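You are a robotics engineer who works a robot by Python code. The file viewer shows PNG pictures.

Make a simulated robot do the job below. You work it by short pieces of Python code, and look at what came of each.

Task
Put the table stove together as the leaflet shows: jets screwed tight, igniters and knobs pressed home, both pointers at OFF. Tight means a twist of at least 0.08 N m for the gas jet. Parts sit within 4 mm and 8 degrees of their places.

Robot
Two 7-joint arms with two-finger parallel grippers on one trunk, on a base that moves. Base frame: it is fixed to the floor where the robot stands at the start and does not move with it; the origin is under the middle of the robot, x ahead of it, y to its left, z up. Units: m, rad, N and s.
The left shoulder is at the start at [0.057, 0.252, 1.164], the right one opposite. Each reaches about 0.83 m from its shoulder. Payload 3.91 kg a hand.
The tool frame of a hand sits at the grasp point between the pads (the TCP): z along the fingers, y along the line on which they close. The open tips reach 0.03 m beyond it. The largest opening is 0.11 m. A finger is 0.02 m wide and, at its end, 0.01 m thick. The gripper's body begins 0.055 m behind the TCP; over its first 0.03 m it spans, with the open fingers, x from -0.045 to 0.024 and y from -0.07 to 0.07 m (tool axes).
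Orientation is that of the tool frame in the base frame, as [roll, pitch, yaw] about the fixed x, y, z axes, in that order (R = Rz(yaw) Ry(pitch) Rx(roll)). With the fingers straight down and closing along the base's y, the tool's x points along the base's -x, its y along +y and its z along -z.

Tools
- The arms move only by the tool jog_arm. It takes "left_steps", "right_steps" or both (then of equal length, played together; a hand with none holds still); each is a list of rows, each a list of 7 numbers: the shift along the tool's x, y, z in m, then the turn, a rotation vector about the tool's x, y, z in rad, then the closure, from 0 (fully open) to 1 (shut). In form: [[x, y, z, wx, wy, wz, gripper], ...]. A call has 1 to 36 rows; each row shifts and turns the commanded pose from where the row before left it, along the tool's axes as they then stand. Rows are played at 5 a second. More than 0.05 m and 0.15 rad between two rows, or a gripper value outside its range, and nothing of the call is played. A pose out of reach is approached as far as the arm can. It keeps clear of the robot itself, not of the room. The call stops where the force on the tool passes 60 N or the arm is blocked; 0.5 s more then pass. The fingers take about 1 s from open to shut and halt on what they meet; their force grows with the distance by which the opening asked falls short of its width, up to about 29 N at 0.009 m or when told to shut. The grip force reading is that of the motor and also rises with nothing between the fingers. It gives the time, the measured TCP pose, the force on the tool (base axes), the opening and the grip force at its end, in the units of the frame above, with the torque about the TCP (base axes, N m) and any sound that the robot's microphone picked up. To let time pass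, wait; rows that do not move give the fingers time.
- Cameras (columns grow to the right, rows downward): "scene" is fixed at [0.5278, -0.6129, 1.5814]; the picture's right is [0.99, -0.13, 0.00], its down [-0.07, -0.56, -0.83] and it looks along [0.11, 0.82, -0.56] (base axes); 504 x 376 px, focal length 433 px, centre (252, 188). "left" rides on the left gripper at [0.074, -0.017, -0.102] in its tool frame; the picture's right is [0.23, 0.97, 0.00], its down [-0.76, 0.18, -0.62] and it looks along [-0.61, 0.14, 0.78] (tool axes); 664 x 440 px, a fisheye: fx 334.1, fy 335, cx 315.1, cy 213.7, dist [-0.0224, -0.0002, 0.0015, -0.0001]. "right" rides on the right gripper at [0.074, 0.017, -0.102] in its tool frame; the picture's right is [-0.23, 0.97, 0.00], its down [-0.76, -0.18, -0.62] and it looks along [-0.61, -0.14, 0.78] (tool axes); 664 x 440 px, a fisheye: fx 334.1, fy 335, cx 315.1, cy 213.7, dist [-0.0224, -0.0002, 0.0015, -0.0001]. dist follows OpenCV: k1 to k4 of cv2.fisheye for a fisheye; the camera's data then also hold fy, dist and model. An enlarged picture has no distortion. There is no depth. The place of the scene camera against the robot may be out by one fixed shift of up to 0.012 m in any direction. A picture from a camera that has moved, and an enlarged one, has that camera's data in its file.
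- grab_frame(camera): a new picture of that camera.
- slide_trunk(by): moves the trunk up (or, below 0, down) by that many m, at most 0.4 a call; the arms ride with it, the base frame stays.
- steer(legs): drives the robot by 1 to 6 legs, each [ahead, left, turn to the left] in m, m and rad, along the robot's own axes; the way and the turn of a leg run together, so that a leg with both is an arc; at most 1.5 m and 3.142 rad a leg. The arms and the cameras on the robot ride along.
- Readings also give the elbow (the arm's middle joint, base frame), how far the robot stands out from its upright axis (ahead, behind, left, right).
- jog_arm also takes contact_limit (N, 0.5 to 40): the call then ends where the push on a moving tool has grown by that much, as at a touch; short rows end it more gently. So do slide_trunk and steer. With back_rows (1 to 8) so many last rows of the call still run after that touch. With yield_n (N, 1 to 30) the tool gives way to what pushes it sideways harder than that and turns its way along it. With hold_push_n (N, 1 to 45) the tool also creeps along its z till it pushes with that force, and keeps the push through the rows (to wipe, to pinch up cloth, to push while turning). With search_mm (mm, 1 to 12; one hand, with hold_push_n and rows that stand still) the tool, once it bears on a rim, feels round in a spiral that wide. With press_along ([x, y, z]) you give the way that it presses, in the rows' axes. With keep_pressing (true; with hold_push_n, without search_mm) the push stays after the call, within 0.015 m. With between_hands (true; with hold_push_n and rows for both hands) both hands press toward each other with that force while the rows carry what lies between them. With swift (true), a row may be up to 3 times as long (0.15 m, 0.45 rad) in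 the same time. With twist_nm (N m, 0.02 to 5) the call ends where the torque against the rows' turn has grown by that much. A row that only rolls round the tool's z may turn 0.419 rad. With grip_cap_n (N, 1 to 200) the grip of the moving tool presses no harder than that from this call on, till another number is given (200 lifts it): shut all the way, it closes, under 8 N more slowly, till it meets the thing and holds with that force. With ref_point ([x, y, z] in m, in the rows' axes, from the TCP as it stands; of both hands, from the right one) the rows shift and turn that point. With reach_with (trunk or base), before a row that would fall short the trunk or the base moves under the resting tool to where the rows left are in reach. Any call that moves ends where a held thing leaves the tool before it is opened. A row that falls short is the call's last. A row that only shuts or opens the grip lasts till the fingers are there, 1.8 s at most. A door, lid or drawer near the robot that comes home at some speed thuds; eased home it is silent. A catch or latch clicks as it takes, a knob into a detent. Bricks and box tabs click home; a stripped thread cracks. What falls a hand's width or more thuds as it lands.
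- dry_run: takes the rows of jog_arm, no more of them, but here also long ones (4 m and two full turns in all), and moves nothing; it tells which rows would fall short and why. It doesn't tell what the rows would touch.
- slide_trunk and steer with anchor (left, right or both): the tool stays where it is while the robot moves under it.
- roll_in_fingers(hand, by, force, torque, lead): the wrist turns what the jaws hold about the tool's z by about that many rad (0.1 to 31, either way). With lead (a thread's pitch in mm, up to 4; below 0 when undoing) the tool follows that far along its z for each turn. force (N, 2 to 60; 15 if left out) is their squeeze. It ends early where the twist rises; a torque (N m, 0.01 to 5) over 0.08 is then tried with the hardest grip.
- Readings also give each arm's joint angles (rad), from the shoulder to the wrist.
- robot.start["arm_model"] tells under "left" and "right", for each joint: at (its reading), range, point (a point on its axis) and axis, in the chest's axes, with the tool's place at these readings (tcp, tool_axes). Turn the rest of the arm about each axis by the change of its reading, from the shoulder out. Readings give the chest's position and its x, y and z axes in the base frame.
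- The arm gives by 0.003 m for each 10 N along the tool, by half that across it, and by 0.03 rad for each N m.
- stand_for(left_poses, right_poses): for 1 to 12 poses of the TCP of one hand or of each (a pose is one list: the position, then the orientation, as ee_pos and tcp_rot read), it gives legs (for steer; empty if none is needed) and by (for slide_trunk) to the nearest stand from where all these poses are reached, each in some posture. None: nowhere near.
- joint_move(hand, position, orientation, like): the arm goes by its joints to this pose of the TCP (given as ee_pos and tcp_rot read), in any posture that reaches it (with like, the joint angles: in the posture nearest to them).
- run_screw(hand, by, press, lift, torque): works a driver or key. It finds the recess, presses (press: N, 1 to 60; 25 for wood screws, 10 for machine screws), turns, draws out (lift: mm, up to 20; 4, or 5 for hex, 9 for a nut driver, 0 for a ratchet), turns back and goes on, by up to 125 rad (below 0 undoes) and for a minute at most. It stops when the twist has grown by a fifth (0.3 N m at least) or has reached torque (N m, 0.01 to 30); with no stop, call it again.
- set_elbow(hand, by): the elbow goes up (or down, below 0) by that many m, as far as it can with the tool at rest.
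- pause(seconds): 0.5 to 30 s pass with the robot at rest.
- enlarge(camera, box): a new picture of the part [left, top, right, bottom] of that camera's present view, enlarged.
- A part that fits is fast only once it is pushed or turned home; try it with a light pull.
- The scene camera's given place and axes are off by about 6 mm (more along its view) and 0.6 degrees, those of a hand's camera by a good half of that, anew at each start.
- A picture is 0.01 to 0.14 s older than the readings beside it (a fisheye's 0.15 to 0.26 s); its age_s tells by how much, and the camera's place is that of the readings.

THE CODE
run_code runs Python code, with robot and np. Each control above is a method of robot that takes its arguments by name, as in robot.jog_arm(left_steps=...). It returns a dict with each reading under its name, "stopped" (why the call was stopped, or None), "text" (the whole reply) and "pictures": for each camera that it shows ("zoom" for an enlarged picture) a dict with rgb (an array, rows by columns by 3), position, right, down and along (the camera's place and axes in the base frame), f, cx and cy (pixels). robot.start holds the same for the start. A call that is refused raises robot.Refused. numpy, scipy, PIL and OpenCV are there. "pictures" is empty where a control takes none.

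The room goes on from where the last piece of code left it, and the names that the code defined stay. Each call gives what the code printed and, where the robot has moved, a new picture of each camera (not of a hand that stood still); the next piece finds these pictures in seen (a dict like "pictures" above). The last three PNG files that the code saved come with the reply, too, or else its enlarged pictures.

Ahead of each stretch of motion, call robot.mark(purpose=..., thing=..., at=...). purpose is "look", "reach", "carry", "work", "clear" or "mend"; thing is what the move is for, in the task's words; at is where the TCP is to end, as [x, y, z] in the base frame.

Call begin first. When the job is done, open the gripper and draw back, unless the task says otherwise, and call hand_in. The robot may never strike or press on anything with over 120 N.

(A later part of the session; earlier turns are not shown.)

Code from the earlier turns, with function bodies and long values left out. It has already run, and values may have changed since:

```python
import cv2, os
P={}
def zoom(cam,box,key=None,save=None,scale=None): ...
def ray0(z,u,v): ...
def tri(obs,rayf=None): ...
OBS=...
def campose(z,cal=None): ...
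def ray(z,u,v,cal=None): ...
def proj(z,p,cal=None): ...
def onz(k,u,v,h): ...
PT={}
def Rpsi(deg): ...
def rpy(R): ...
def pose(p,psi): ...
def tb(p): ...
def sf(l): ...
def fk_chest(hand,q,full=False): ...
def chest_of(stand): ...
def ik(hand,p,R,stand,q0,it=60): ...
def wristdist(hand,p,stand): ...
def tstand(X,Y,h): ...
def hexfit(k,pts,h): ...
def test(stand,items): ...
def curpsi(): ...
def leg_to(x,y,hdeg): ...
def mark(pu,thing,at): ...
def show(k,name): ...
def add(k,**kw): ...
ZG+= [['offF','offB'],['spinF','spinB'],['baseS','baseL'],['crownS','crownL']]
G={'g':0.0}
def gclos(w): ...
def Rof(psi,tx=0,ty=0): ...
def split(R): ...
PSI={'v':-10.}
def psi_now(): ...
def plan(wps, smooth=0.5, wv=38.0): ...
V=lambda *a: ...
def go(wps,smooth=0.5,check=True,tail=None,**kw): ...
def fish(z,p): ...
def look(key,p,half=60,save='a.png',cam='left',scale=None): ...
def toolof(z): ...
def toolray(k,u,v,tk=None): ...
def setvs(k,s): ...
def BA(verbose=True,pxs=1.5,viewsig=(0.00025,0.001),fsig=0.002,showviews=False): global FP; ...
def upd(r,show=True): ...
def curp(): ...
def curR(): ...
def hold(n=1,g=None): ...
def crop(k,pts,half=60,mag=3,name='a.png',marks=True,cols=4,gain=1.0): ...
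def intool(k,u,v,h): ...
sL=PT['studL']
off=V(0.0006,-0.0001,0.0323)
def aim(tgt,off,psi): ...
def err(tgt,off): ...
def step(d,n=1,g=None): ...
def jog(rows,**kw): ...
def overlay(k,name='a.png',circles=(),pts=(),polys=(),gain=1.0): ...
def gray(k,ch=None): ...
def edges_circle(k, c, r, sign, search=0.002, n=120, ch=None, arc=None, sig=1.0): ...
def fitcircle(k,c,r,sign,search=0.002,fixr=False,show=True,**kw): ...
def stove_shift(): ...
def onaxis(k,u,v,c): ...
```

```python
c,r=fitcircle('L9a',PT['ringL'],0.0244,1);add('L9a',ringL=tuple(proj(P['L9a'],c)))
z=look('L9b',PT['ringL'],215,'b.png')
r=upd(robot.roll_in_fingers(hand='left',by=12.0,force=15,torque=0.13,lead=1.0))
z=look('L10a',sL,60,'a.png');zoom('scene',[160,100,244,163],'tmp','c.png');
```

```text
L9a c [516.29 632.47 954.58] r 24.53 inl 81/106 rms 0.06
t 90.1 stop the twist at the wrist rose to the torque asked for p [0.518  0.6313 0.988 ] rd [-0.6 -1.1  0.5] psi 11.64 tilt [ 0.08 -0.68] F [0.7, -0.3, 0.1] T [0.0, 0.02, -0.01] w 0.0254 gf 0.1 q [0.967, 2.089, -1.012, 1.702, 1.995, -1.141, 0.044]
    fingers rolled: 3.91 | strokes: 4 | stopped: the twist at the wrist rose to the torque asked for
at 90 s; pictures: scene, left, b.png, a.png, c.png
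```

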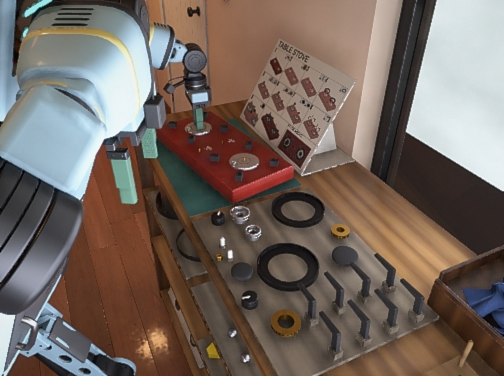

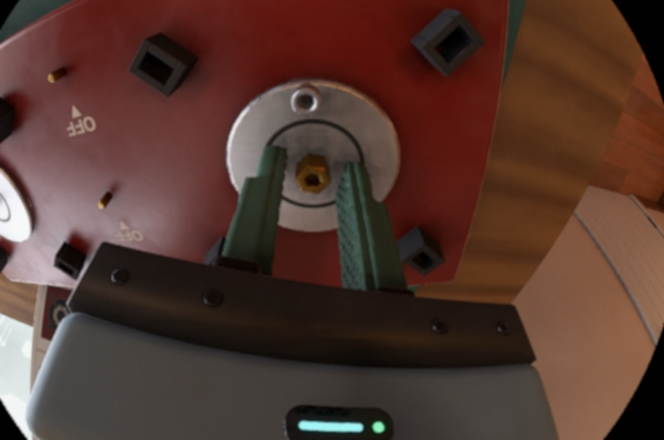

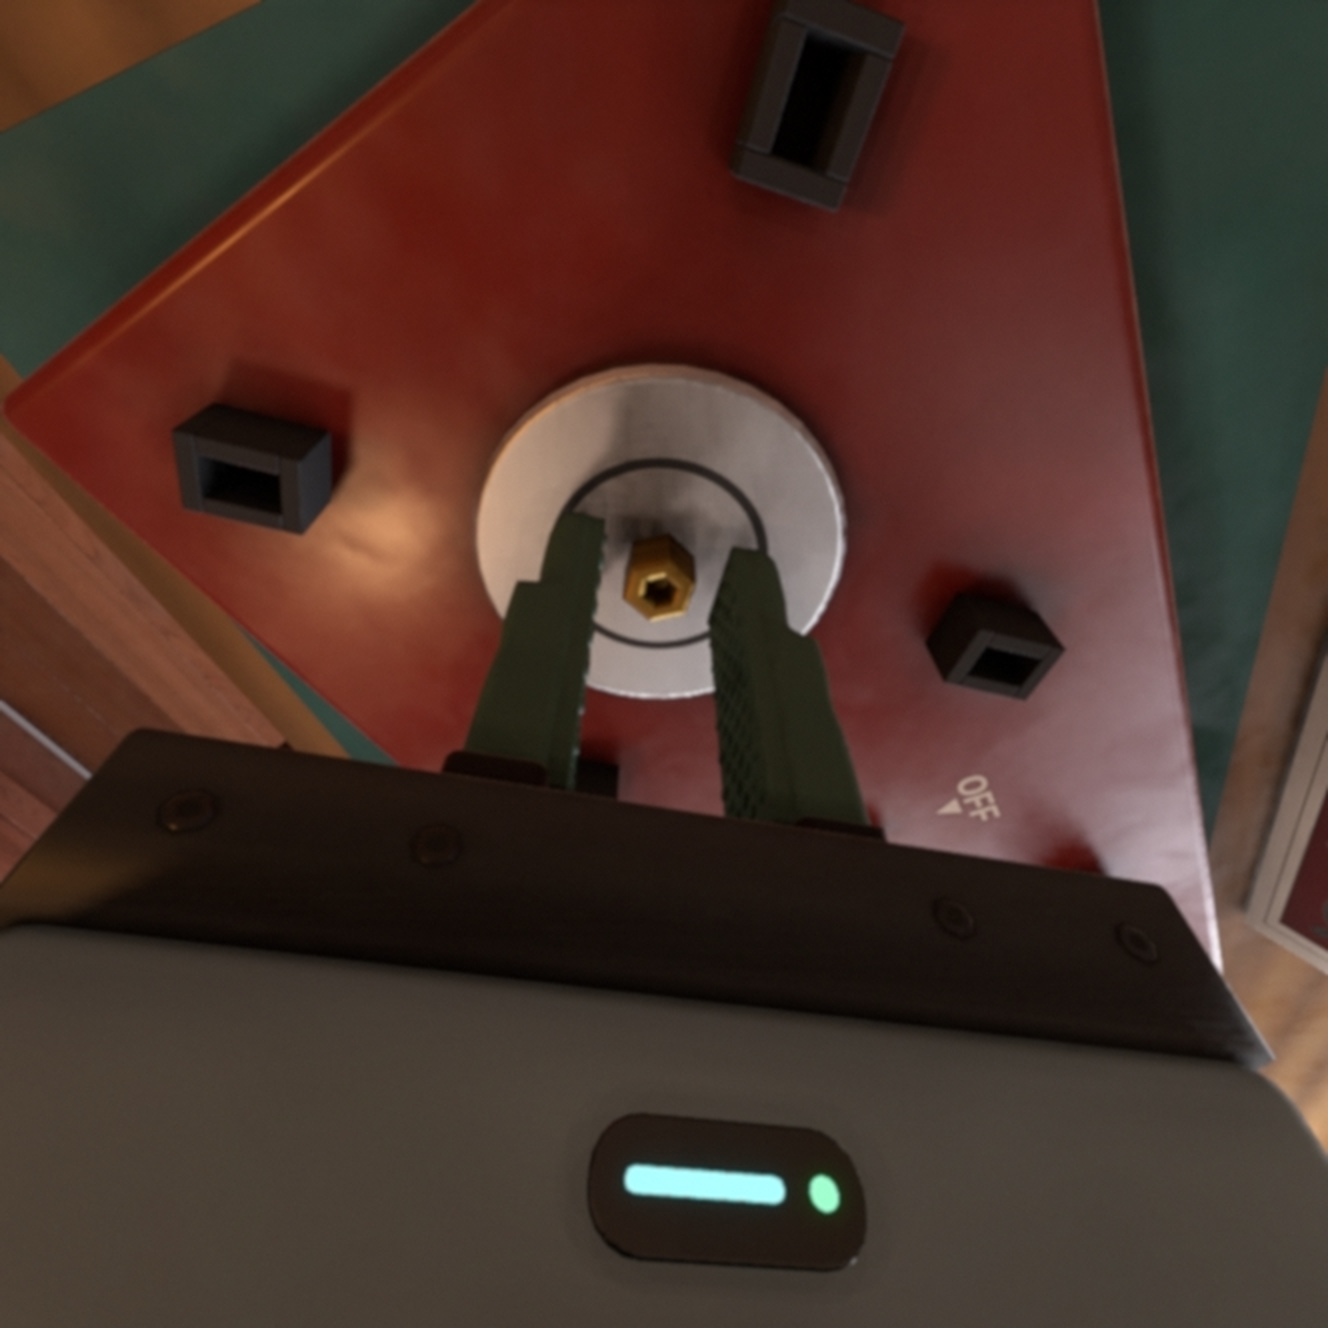

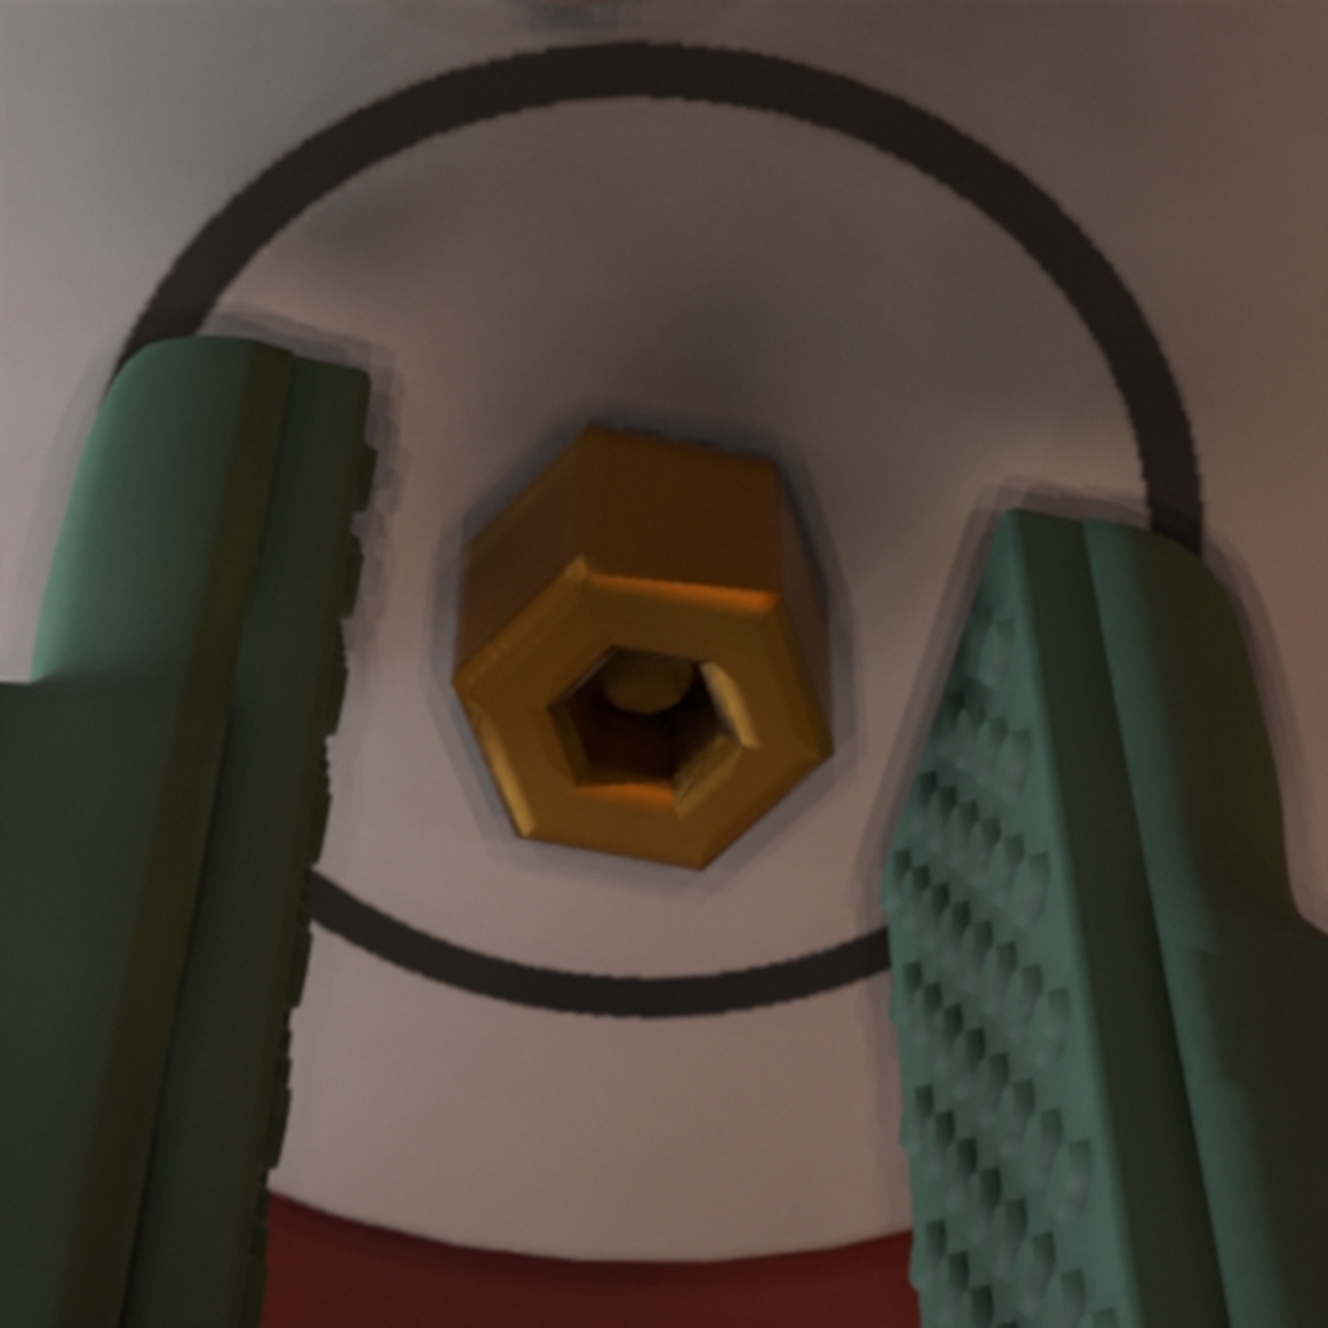

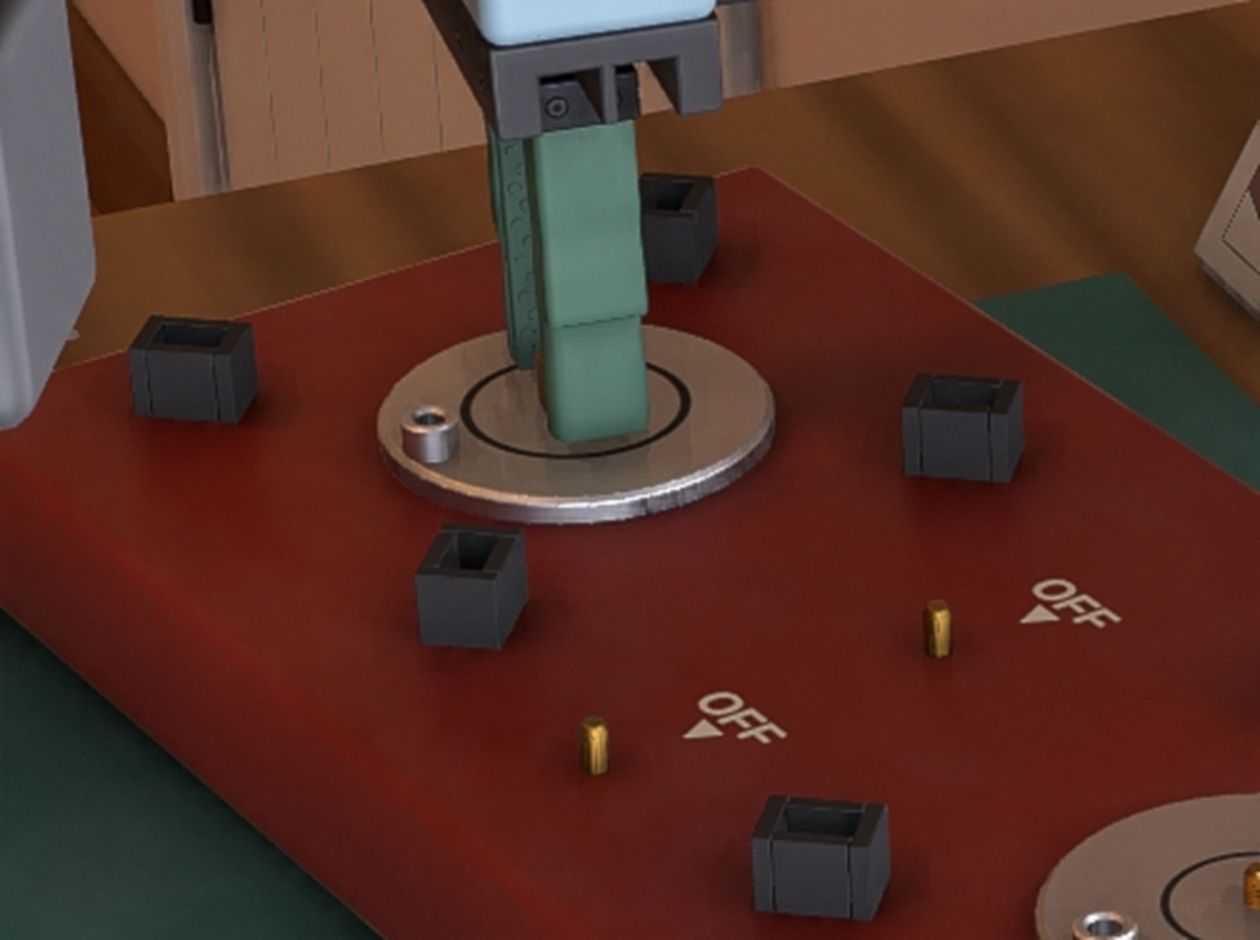

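```python
c,r=fitcircle('L10a',PT['ringL'],0.0244,1);add('L10a',ringL=tuple(proj(P['L10a'],c)))
print('top',onaxis('L10a',646,718,c), 'before',onaxis('L9a',650,712,V(0.51629,0.63247,0)))
print('bottom corners',[np.linalg.norm((onz('L10a',u,v,c[2])-c)[:2])*1000 for u,v in [(591,422),(775,461),(468,547)]])
print('bottom corners before',[np.linalg.norm((onz('L9a',u,v,c[2])-V(0.51629,0.63247,0))[:2])*1000 for u,v in [(701,418),(516,464),(829,540)]])
add('L9b',hL_fl=(242,481),hL_br=(1001,665),hL_bl=(815,99),offB=(936,814))
add('tmp',hL_fl=(193,334));P['S4b']=P['tmp'];OBS['hL_fl']=[(('S4b',)+o[1:] if o[0]=='tmp' else o) for o in OBS['hL_fl']]
z=look('L10b',PT['ringL'],215,'a.png');z=look('L10c',PT['offF'],100,'b.png');z=look('L10d',PT['sockL'],50,'c.png')
```

```text
L10a c [517.46 630.58 954.58] r 24.53 inl 82/102 rms 0.05
top (array([0.5174, 0.6308, 0.9658]), np.float64(0.20253300062373897)) before (array([0.5163, 0.6325, 0.9663]), np.float64(0.0191627620221669))
bottom corners [np.float64(8.006299396721358), np.float64(8.14373553931352), np.float64(7.827612415573733)]
bottom corners before [np.float64(7.863136985833522), np.float64(7.839192237998283), np.float64(8.134748523852005)]
at 90 s; pictures: a.png, b.png, c.png
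```

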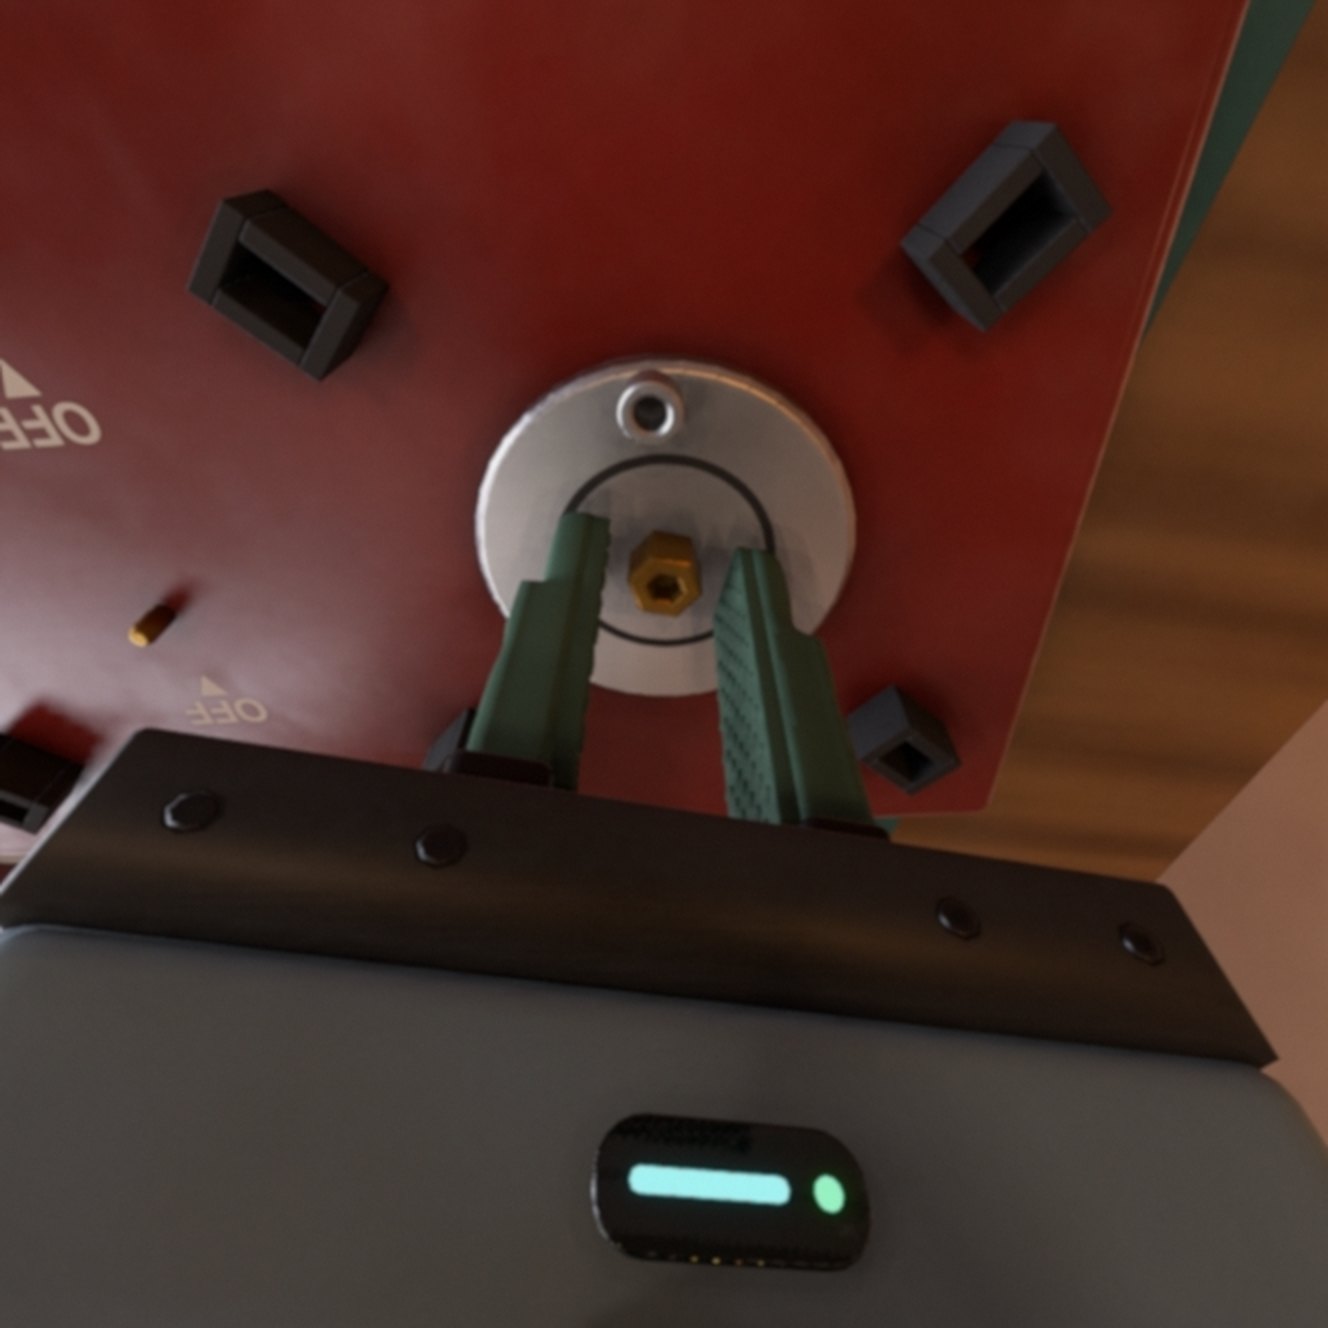

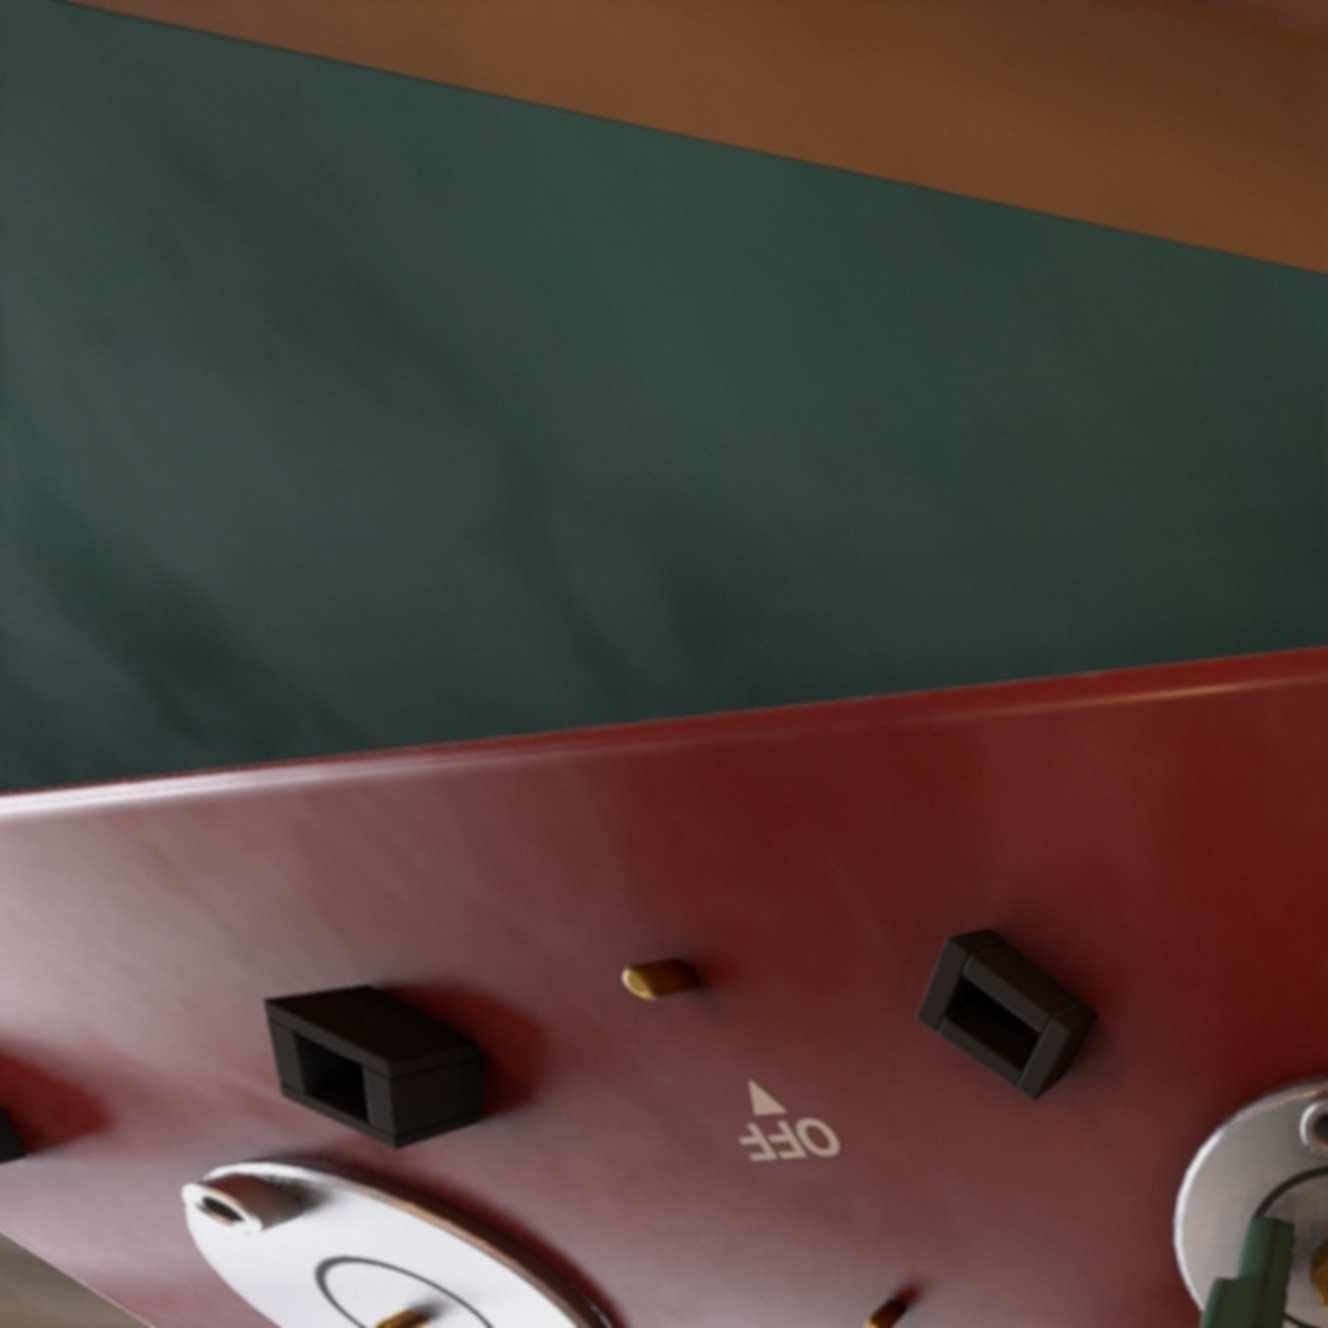

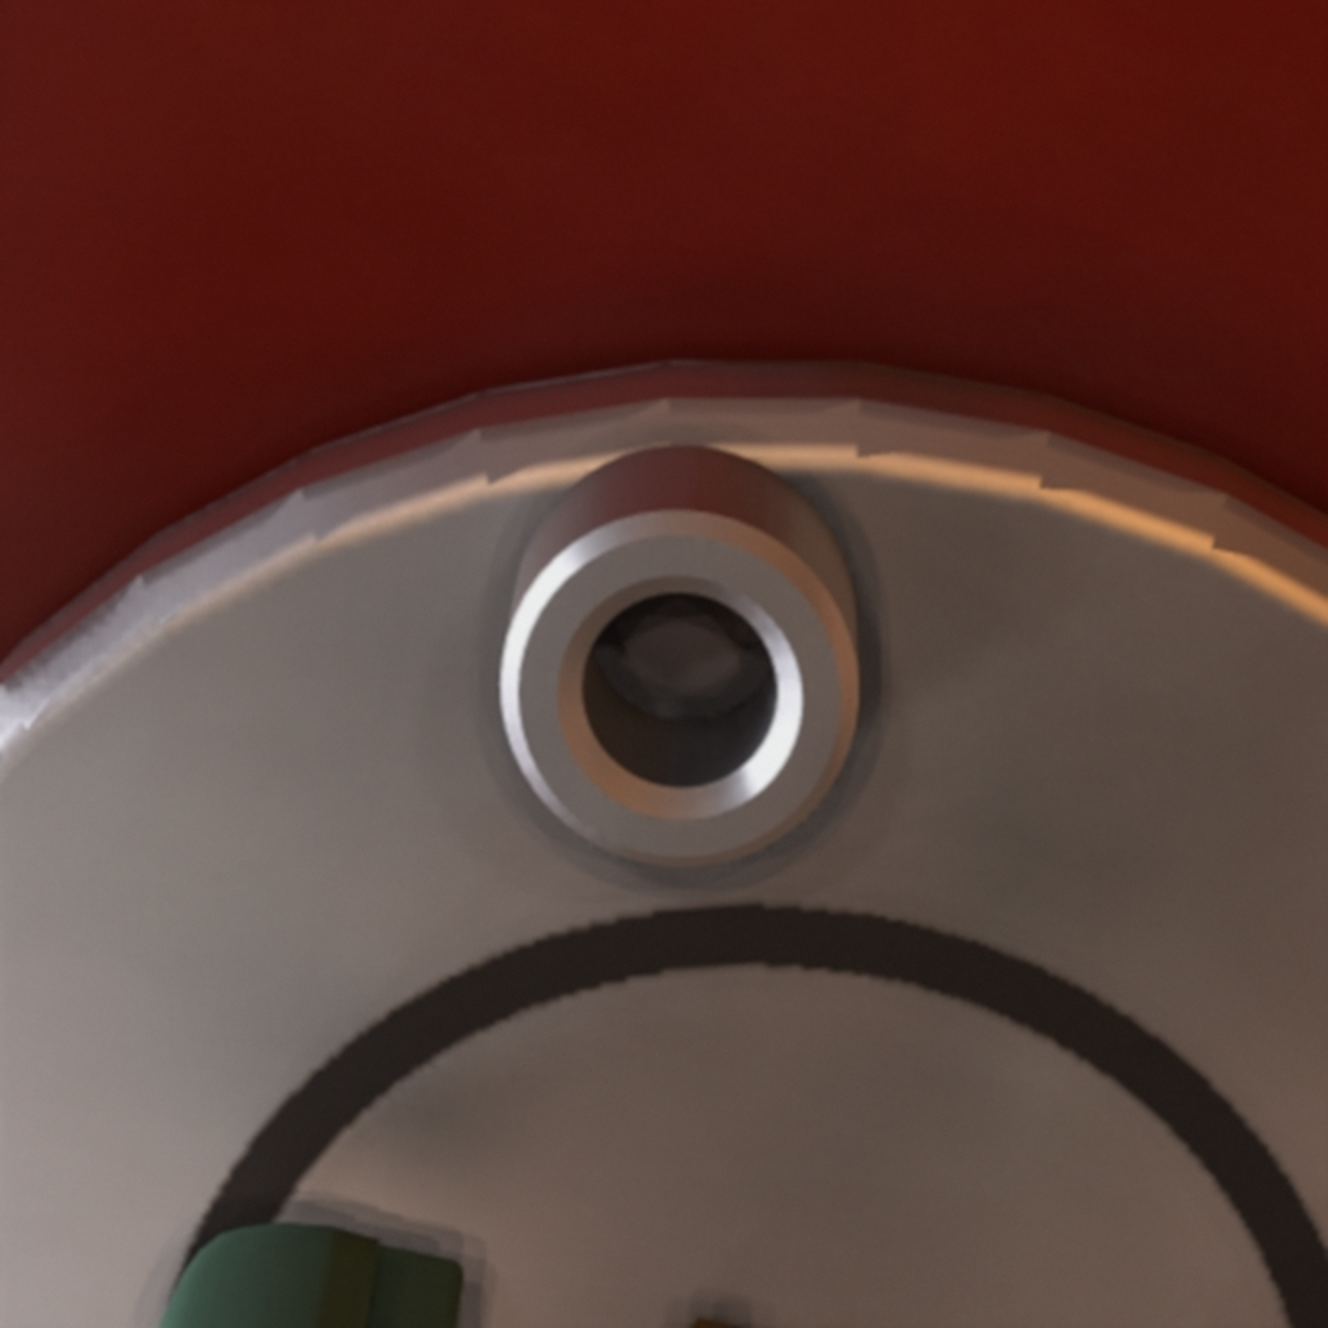

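```python
add('L10b',offB=(208,675),spinB=(139,637))
add('L10c',spinF=(634,982),offF=(751,1080))
add('L10d',sockL=(680,697))
BA(['studS','studL','ringL','ringS','sockL','sockS','spinB','spinF','offB','offF','hL_br','hL_fl','hL_bl','jetB','ignA','ignB'],showviews=True)
print(hexfit('L4b',[(1013,343),(1117,356),(1199,458),(1169,539),(1061,524),(987,434)],PT['jetB'][2]))
stove_shift()
```

```text
scene [-4.91  4.47  3.04 -5.62  1.33 -5.77] sd [1.1 1.3 2.5 1.1 0.9 1.1]
left [ 0.67 -3.65 -2.59  5.06  0.1  -1.69] sd [0.2 0.4 0.6 1.5 1.  0.9]
right [ 1.66  0.32 -1.04  3.51  0.77 -1.34] sd [1.3 1.6 1.5 2.7 2.3 2. ]
FP [ 9.97  0.9  -0.21  0.22  0.  ] fscale [ 0.0001 -0.0007  0.0002] cost 164.0 511
finger res [[-0.29, -0.24], [-0.22, 0.09], [-0.13, -0.13], [-0.06, 0.8], [0.01, 0.03], [0.16, -0.17], [0.0, -0.08], [-0.04, 0.03], [0.23, -0.56], [0.12, 0.19], [-0.27, -0.49], [0.16, -0.66]]
L0a [-0.03  0.09 -0.33  0.45  0.39  0.98]
L10a [-0.1   0.2   0.14  0.43  0.06 -0.44]
L6a [-0.05 -0.06 -0.27 -0.54  0.34 -0.47]
L4a [-0.02 -0.35 -0.   -0.42  0.12 -0.56]
L3a [ 0.09  0.12  0.02  0.39 -0.31 -0.02]
L2a [ 0.04  0.32  0.3   0.26 -1.04  0.42]
L7a [ 0.02 -0.04  0.06 -0.02 -0.15 -0.1 ]
L9a [ 0.3  -0.27  0.26 -0.55 -0.44  0.37]
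L8a [-1.28  1.24  0.33 -2.04 -0.42 36.89]
L1a [-1.57 -1.04  1.81  2.31  1.38 -1.68]
R0a [ 0.04  0.01 -0.01  0.07  0.    0.11]
R1a [-2.83  0.58  1.39 -0.25  1.26 -0.46]
jetB [0.5447 0.0828 0.9191] [0.3 0.3 0.6] [('S2', [-0.1, 0.1]), ('L0a', [0.5, -0.4]), ('R0a', [0.1, -0.5]), ('L1c', [-0.1, -0.2]), ('R1a', [0.2, -0.3]), ('L2b', [-0.0, 0.4]), ('L2c', [0.5, 0.1]), ('S16', [-0.3, 0.1]), ('L4b', [-0.5, 0.1])]
ignA [0.5546 0.1208 0.9364] [0.3 0.3 0.6] [('S1', [0.1, -0.1]), ('L0a', [-0.5, 0.2]), ('R0a', [-0.4, 0.6]), ('R1a', [-0.3, 0.6]), ('L2a', [0.1, -0.2]), ('L2b', [0.1, -0.1]), ('L3a', [0.1, -0.1]), ('S16', [0.1, -0.2])]
ignB [0.5684 0.0783 0.9365] [0.3 0.3 0.6] [('S2', [0.1, -0.0]), ('L0a', [-0.7, 0.3]), ('R0a', [0.2, 1.0]), ('R1a', [0.5, 0.8]), ('L2b', [0.0, -0.1]), ('S16', [0.1, -0.0]), ('L4b', [0.2, -0.4])]
studS [0.6374 0.4116 0.963 ] [0.3 0.6 0.7] [('S3', [-0.0, 0.5]), ('L1a', [0.3, 0.2])]
studL [0.5172 0.6317 0.9629] [0.3 0.3 0.7] [('S4', [-0.1, -0.2]), ('L1d', [0.2, 0.1]), ('L6a', [-0.1, -0.0])]
sockS [0.6074 0.3952 0.9627] [0.3 0.4 0.7] [('S3', [0.2, 0.1]), ('L0c', [-0.3, -0.0]), ('L1a', [0.2, -0.2])]
sockL [0.4867 0.6145 0.9627] [0.2 0.2 0.7] [('S4', [0.1, 0.1]), ('L0c', [0.6, 0.2]), ('L1d', [0.0, -0.3]), ('L2d', [-0.7, 0.2]), ('L6a', [0.1, 0.0]), ('L7a', [0.1, -0.1]), ('L10d', [-0.1, 0.1])]
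spinF [0.5165 0.4886 0.9589] [0.3 0.3 0.6] [('S4', [-0.5, -0.2]), ('L0c', [0.9, 0.3]), ('L1a', [-0.6, 0.2]), ('L2d', [0.6, 0.2]), ('L10c', [0.1, -0.1])]
offF [0.5339 0.4985 0.9488] [0.3 0.3 0.6] [('S4', [-0.1, -0.4]), ('L0c', [0.1, -0.6]), ('L1a', [0.1, -0.1]), ('L2d', [-0.4, -0.2]), ('L8b', [0.6, -0.7]), ('L10c', [-0.2, -0.2])]
hL_br [0.5981 0.6083 0.9646] [0.3 0.3 0.6] [('S4', [0.4, 0.3]), ('L0c', [-0.4, 0.3]), ('L1d', [0.4, -0.1]), ('L6b', [1.0, 0.1]), ('L8b', [-0.1, 0.1]), ('L9b', [0.5, 0.8])]
hL_bl [0.5401 0.7132 0.9647] [0.3 0.3 0.6] [('S4', [-0.2, 0.5]), ('L0c', [-0.4, 0.5]), ('L1d', [0.3, 0.1]), ('L9b', [0.1, -0.0])]
offB [0.6036 0.5373 0.9488] [0.3 0.3 0.6] [('L1a', [0.1, -0.2]), ('S4', [0.3, -0.4]), ('L6b', [0.0, -0.1]), ('L8b', [0.1, -0.5]), ('L9b', [-0.5, -0.8]), ('L10b', [-1.2, -0.2])]
spinB [0.5863 0.5275 0.9588] [0.3 0.3 0.6] [('L1a', [0.0, -0.2]), ('S4', [0.2, 0.2]), ('L2d', [1.0, 0.7]), ('L6b', [-0.2, -0.0]), ('L8b', [0.0, -0.1]), ('L10b', [0.1, 0.1])]
hL_fl [0.4372 0.6555 0.9646] [0.3 0.3 0.6] [('L6b', [-0.4, 0.3]), ('L0c', [-0.7, 0.0]), ('L8c', [-0.2, -0.1]), ('L9b', [-0.1, 0.5]), ('S4b', [-0.4, 0.1])]
ringL [0.5173 0.6317 0.9547] [0.2 0.2 0.6] [('L6a', [-0.1, -0.2]), ('L7a', [-0.1, 0.1]), ('L8a', [-0.0, 0.1]), ('S4', [0.1, 0.0]), ('L0c', [-0.4, -0.3]), ('L9a', [0.0, 0.0]), ('L10a', [0.3, -0.0])]
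ringS [0.6381 0.413  0.9547] [0.4 0.4 0.7] [('S3', [0.5, -0.2]), ('L0c', [-0.2, -1.3]), ('L1a', [0.0, -0.5])]
(array([0.5447, 0.0838, 0.9191]), np.float64(0.007887004624426723), np.float64(-6.148771124219301))
stove shift px (0.47 mm each) [(-0.05, 0.0, 0.99), (0.03, 0.0, 1.0), (-0.0, 0.0, 1.0), (3.88, -0.42, 0.53), (-0.05, -0.02, 0.93)]
at 90 s; pictures: 135_zoom.png, 136_zoom.png
```

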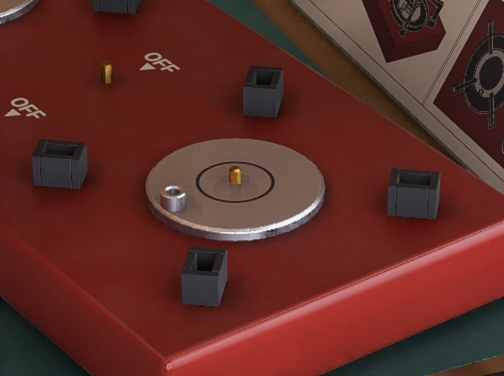

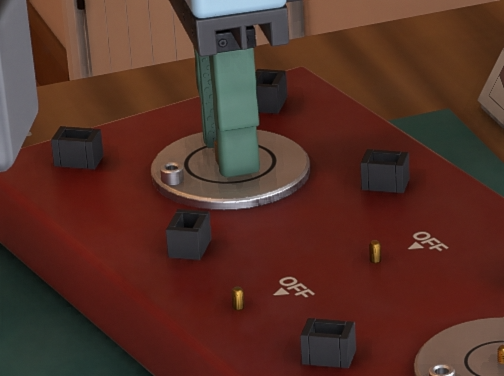

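```python
G['g']=gclos(0.0254);PSI['v']=11.6
jB=PT['jetB'].copy();jB[1]+=0.0003
p0=curp()
mark('reach','gas jet',[jB[0],jB[1],0.94])
go([dict(p=V(p0[0],p0[1],1.02),v=0.12),dict(p=V(p0[0],p0[1]-0.05,1.045),tilt=(0,0)),dict(p=V(jB[0],jB[1]+0.12,1.045),psi=-5,w=0.027),dict(p=V(jB[0],jB[1],1.0)),dict(p=V(jB[0],jB[1],0.958),v=0.1)],tail=hold(2,gclos(0.027)))
z=look('L11a',jB*0.6+0.4*PT['ignB'],90,'a.png')
overlay('L11a',pts=[PT['jetB'],PT['ignB'],PT['ignA']])
```

```text
t 95.2 stop None p [0.5454 0.0854 0.9591] rd [-0.9 -1.1  1.3] psi -4.92 tilt [0.15 0.27] F [-0.3, 0.0, 0.7] T [-0.01, 0.0, -0.02] w 0.0268 gf 0.0 q [-0.702, 2.552, 1.012, 2.192, 1.73, -1.127, 1.553]
at 95 s; pictures: scene, left, a.png
```

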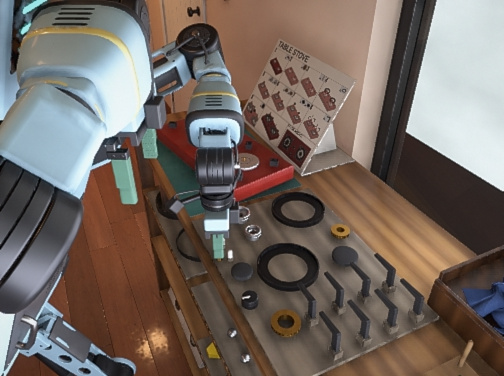

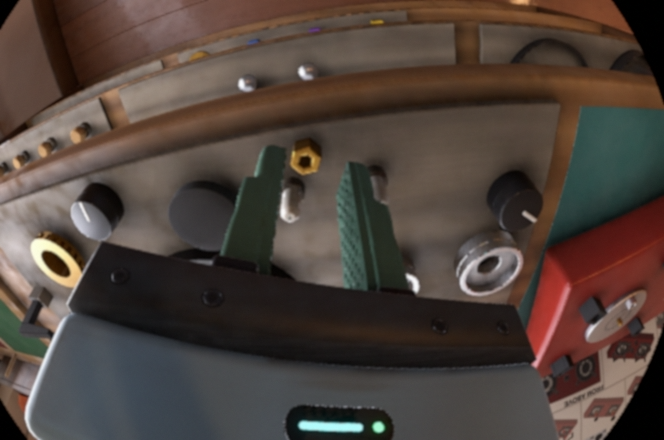

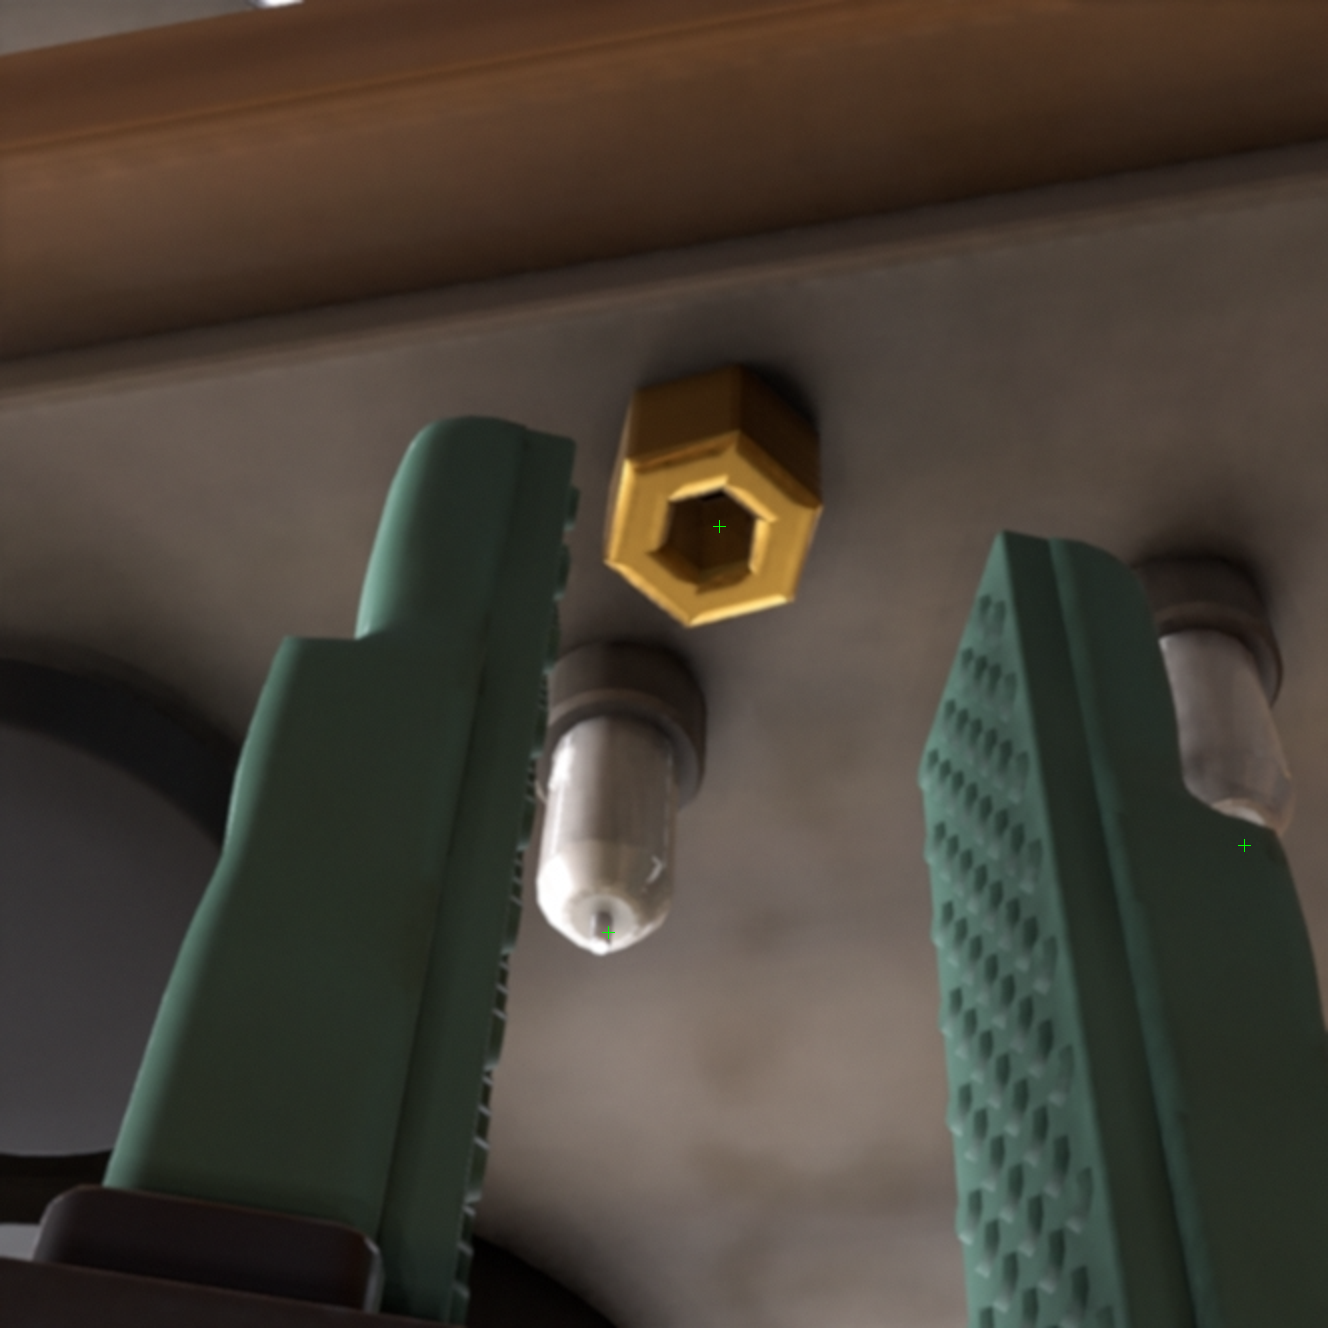

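```python
add('L11a',jetB=(714,533),ignB=(600,947))
q=onz('L11a',714,533,0.9191);print(q,hexfit('L11a',[(737,433),(821,506),(793,602),(690,627),(606,562),(626,461)],0.9188))
def shift_to(t,n=3,g=None,zfirst=0.0):
    d=np.array(t)-curp()
    f=np.array([0.25,0.45,0.3]) if n==3 else np.ones(n)/n
    fx=np.zeros(n);fx[:2]=[0.6,0.4] if n>1 else 1
    return [step([d[0]*fx[i],d[1]*fx[i],d[2]*f[i]],1,g)[0] for i in range(n)]
jog(shift_to([q[0],q[1],0.9398])+hold(1))
print(curR().T@(q-curp()))
```

```text
[0.5453 0.0825 0.9191] (array([0.5455, 0.0824, 0.9188]), np.float64(0.008015828802859804), np.float64(-5.311145081077926))
t 96.4 stop None p [0.5456 0.0804 0.9389] rd [-0.3 -0.5  0.9] psi -4.84 tilt [0.07 0.27] F [0.4, -0.2, 0.1] T [-0.02, -0.01, 0.01] w 0.0268 gf 0.0 q [-0.799, 2.552, 1.052, 2.173, 1.655, -1.152, 1.585]
[0.0004 0.002  0.0198]
at 96 s; pictures: scene, left
```

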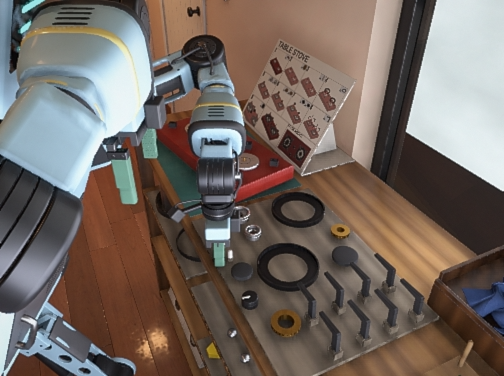

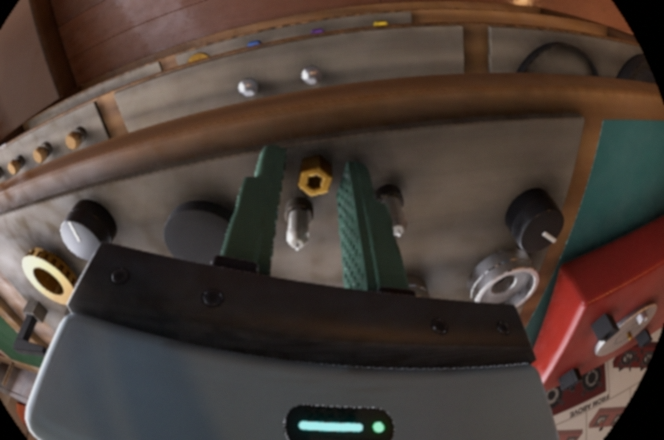

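```python
jog(step([0,0.001,0.0003],1,gclos(0.02))+hold(2,1.0))
sS=V(0.6379,0.4125,0.963)
p0=curp()
mark('carry','gas jet',[sS[0],sS[1],0.99])
go([dict(p=V(p0[0],p0[1],0.995),v=0.12),dict(p=V(p0[0]+0.01,p0[1]+0.05,1.04),tilt=(0,0)),dict(p=V(sS[0]-0.01,sS[1]-0.03,1.04),psi=45),dict(p=V(sS[0],sS[1],1.02),v=0.1)],tail=hold(2))
z=look('L12a',sS*0.5+0.5*(curp()-[0,0,.03]),75,'a.png')
c,r=fitcircle('L12a',PT['ringS'],0.0184,1,0.002)
```

```text
t 97.3 stop None p [0.5455 0.0812 0.9397] rd [-0.3 -0.3  1.1] psi -4.82 tilt [0.05 0.24] F [-0.3, 1.1, -0.3] T [0.06, 0.0, 0.01] w 0.0151 gf 29.0 q [-0.798, 2.55, 1.051, 2.176, 1.655, -1.15, 1.583]
t 100.8 stop None p [0.6373 0.4115 1.0198] rd [2.1 0.4 1.5] psi 44.89 tilt [-0.16  0.15] F [0.1, -1.0, -0.6] T [0.0, -0.02, 0.0] w 0.0151 gf 29.0 q [-0.426, 1.719, 0.93, 1.868, 1.689, -1.613, 1.379]
L12a c [637.48 412.31 954.69] r 18.58 inl 85/95 rms 0.05
at 101 s; pictures: scene, left, a.png
```

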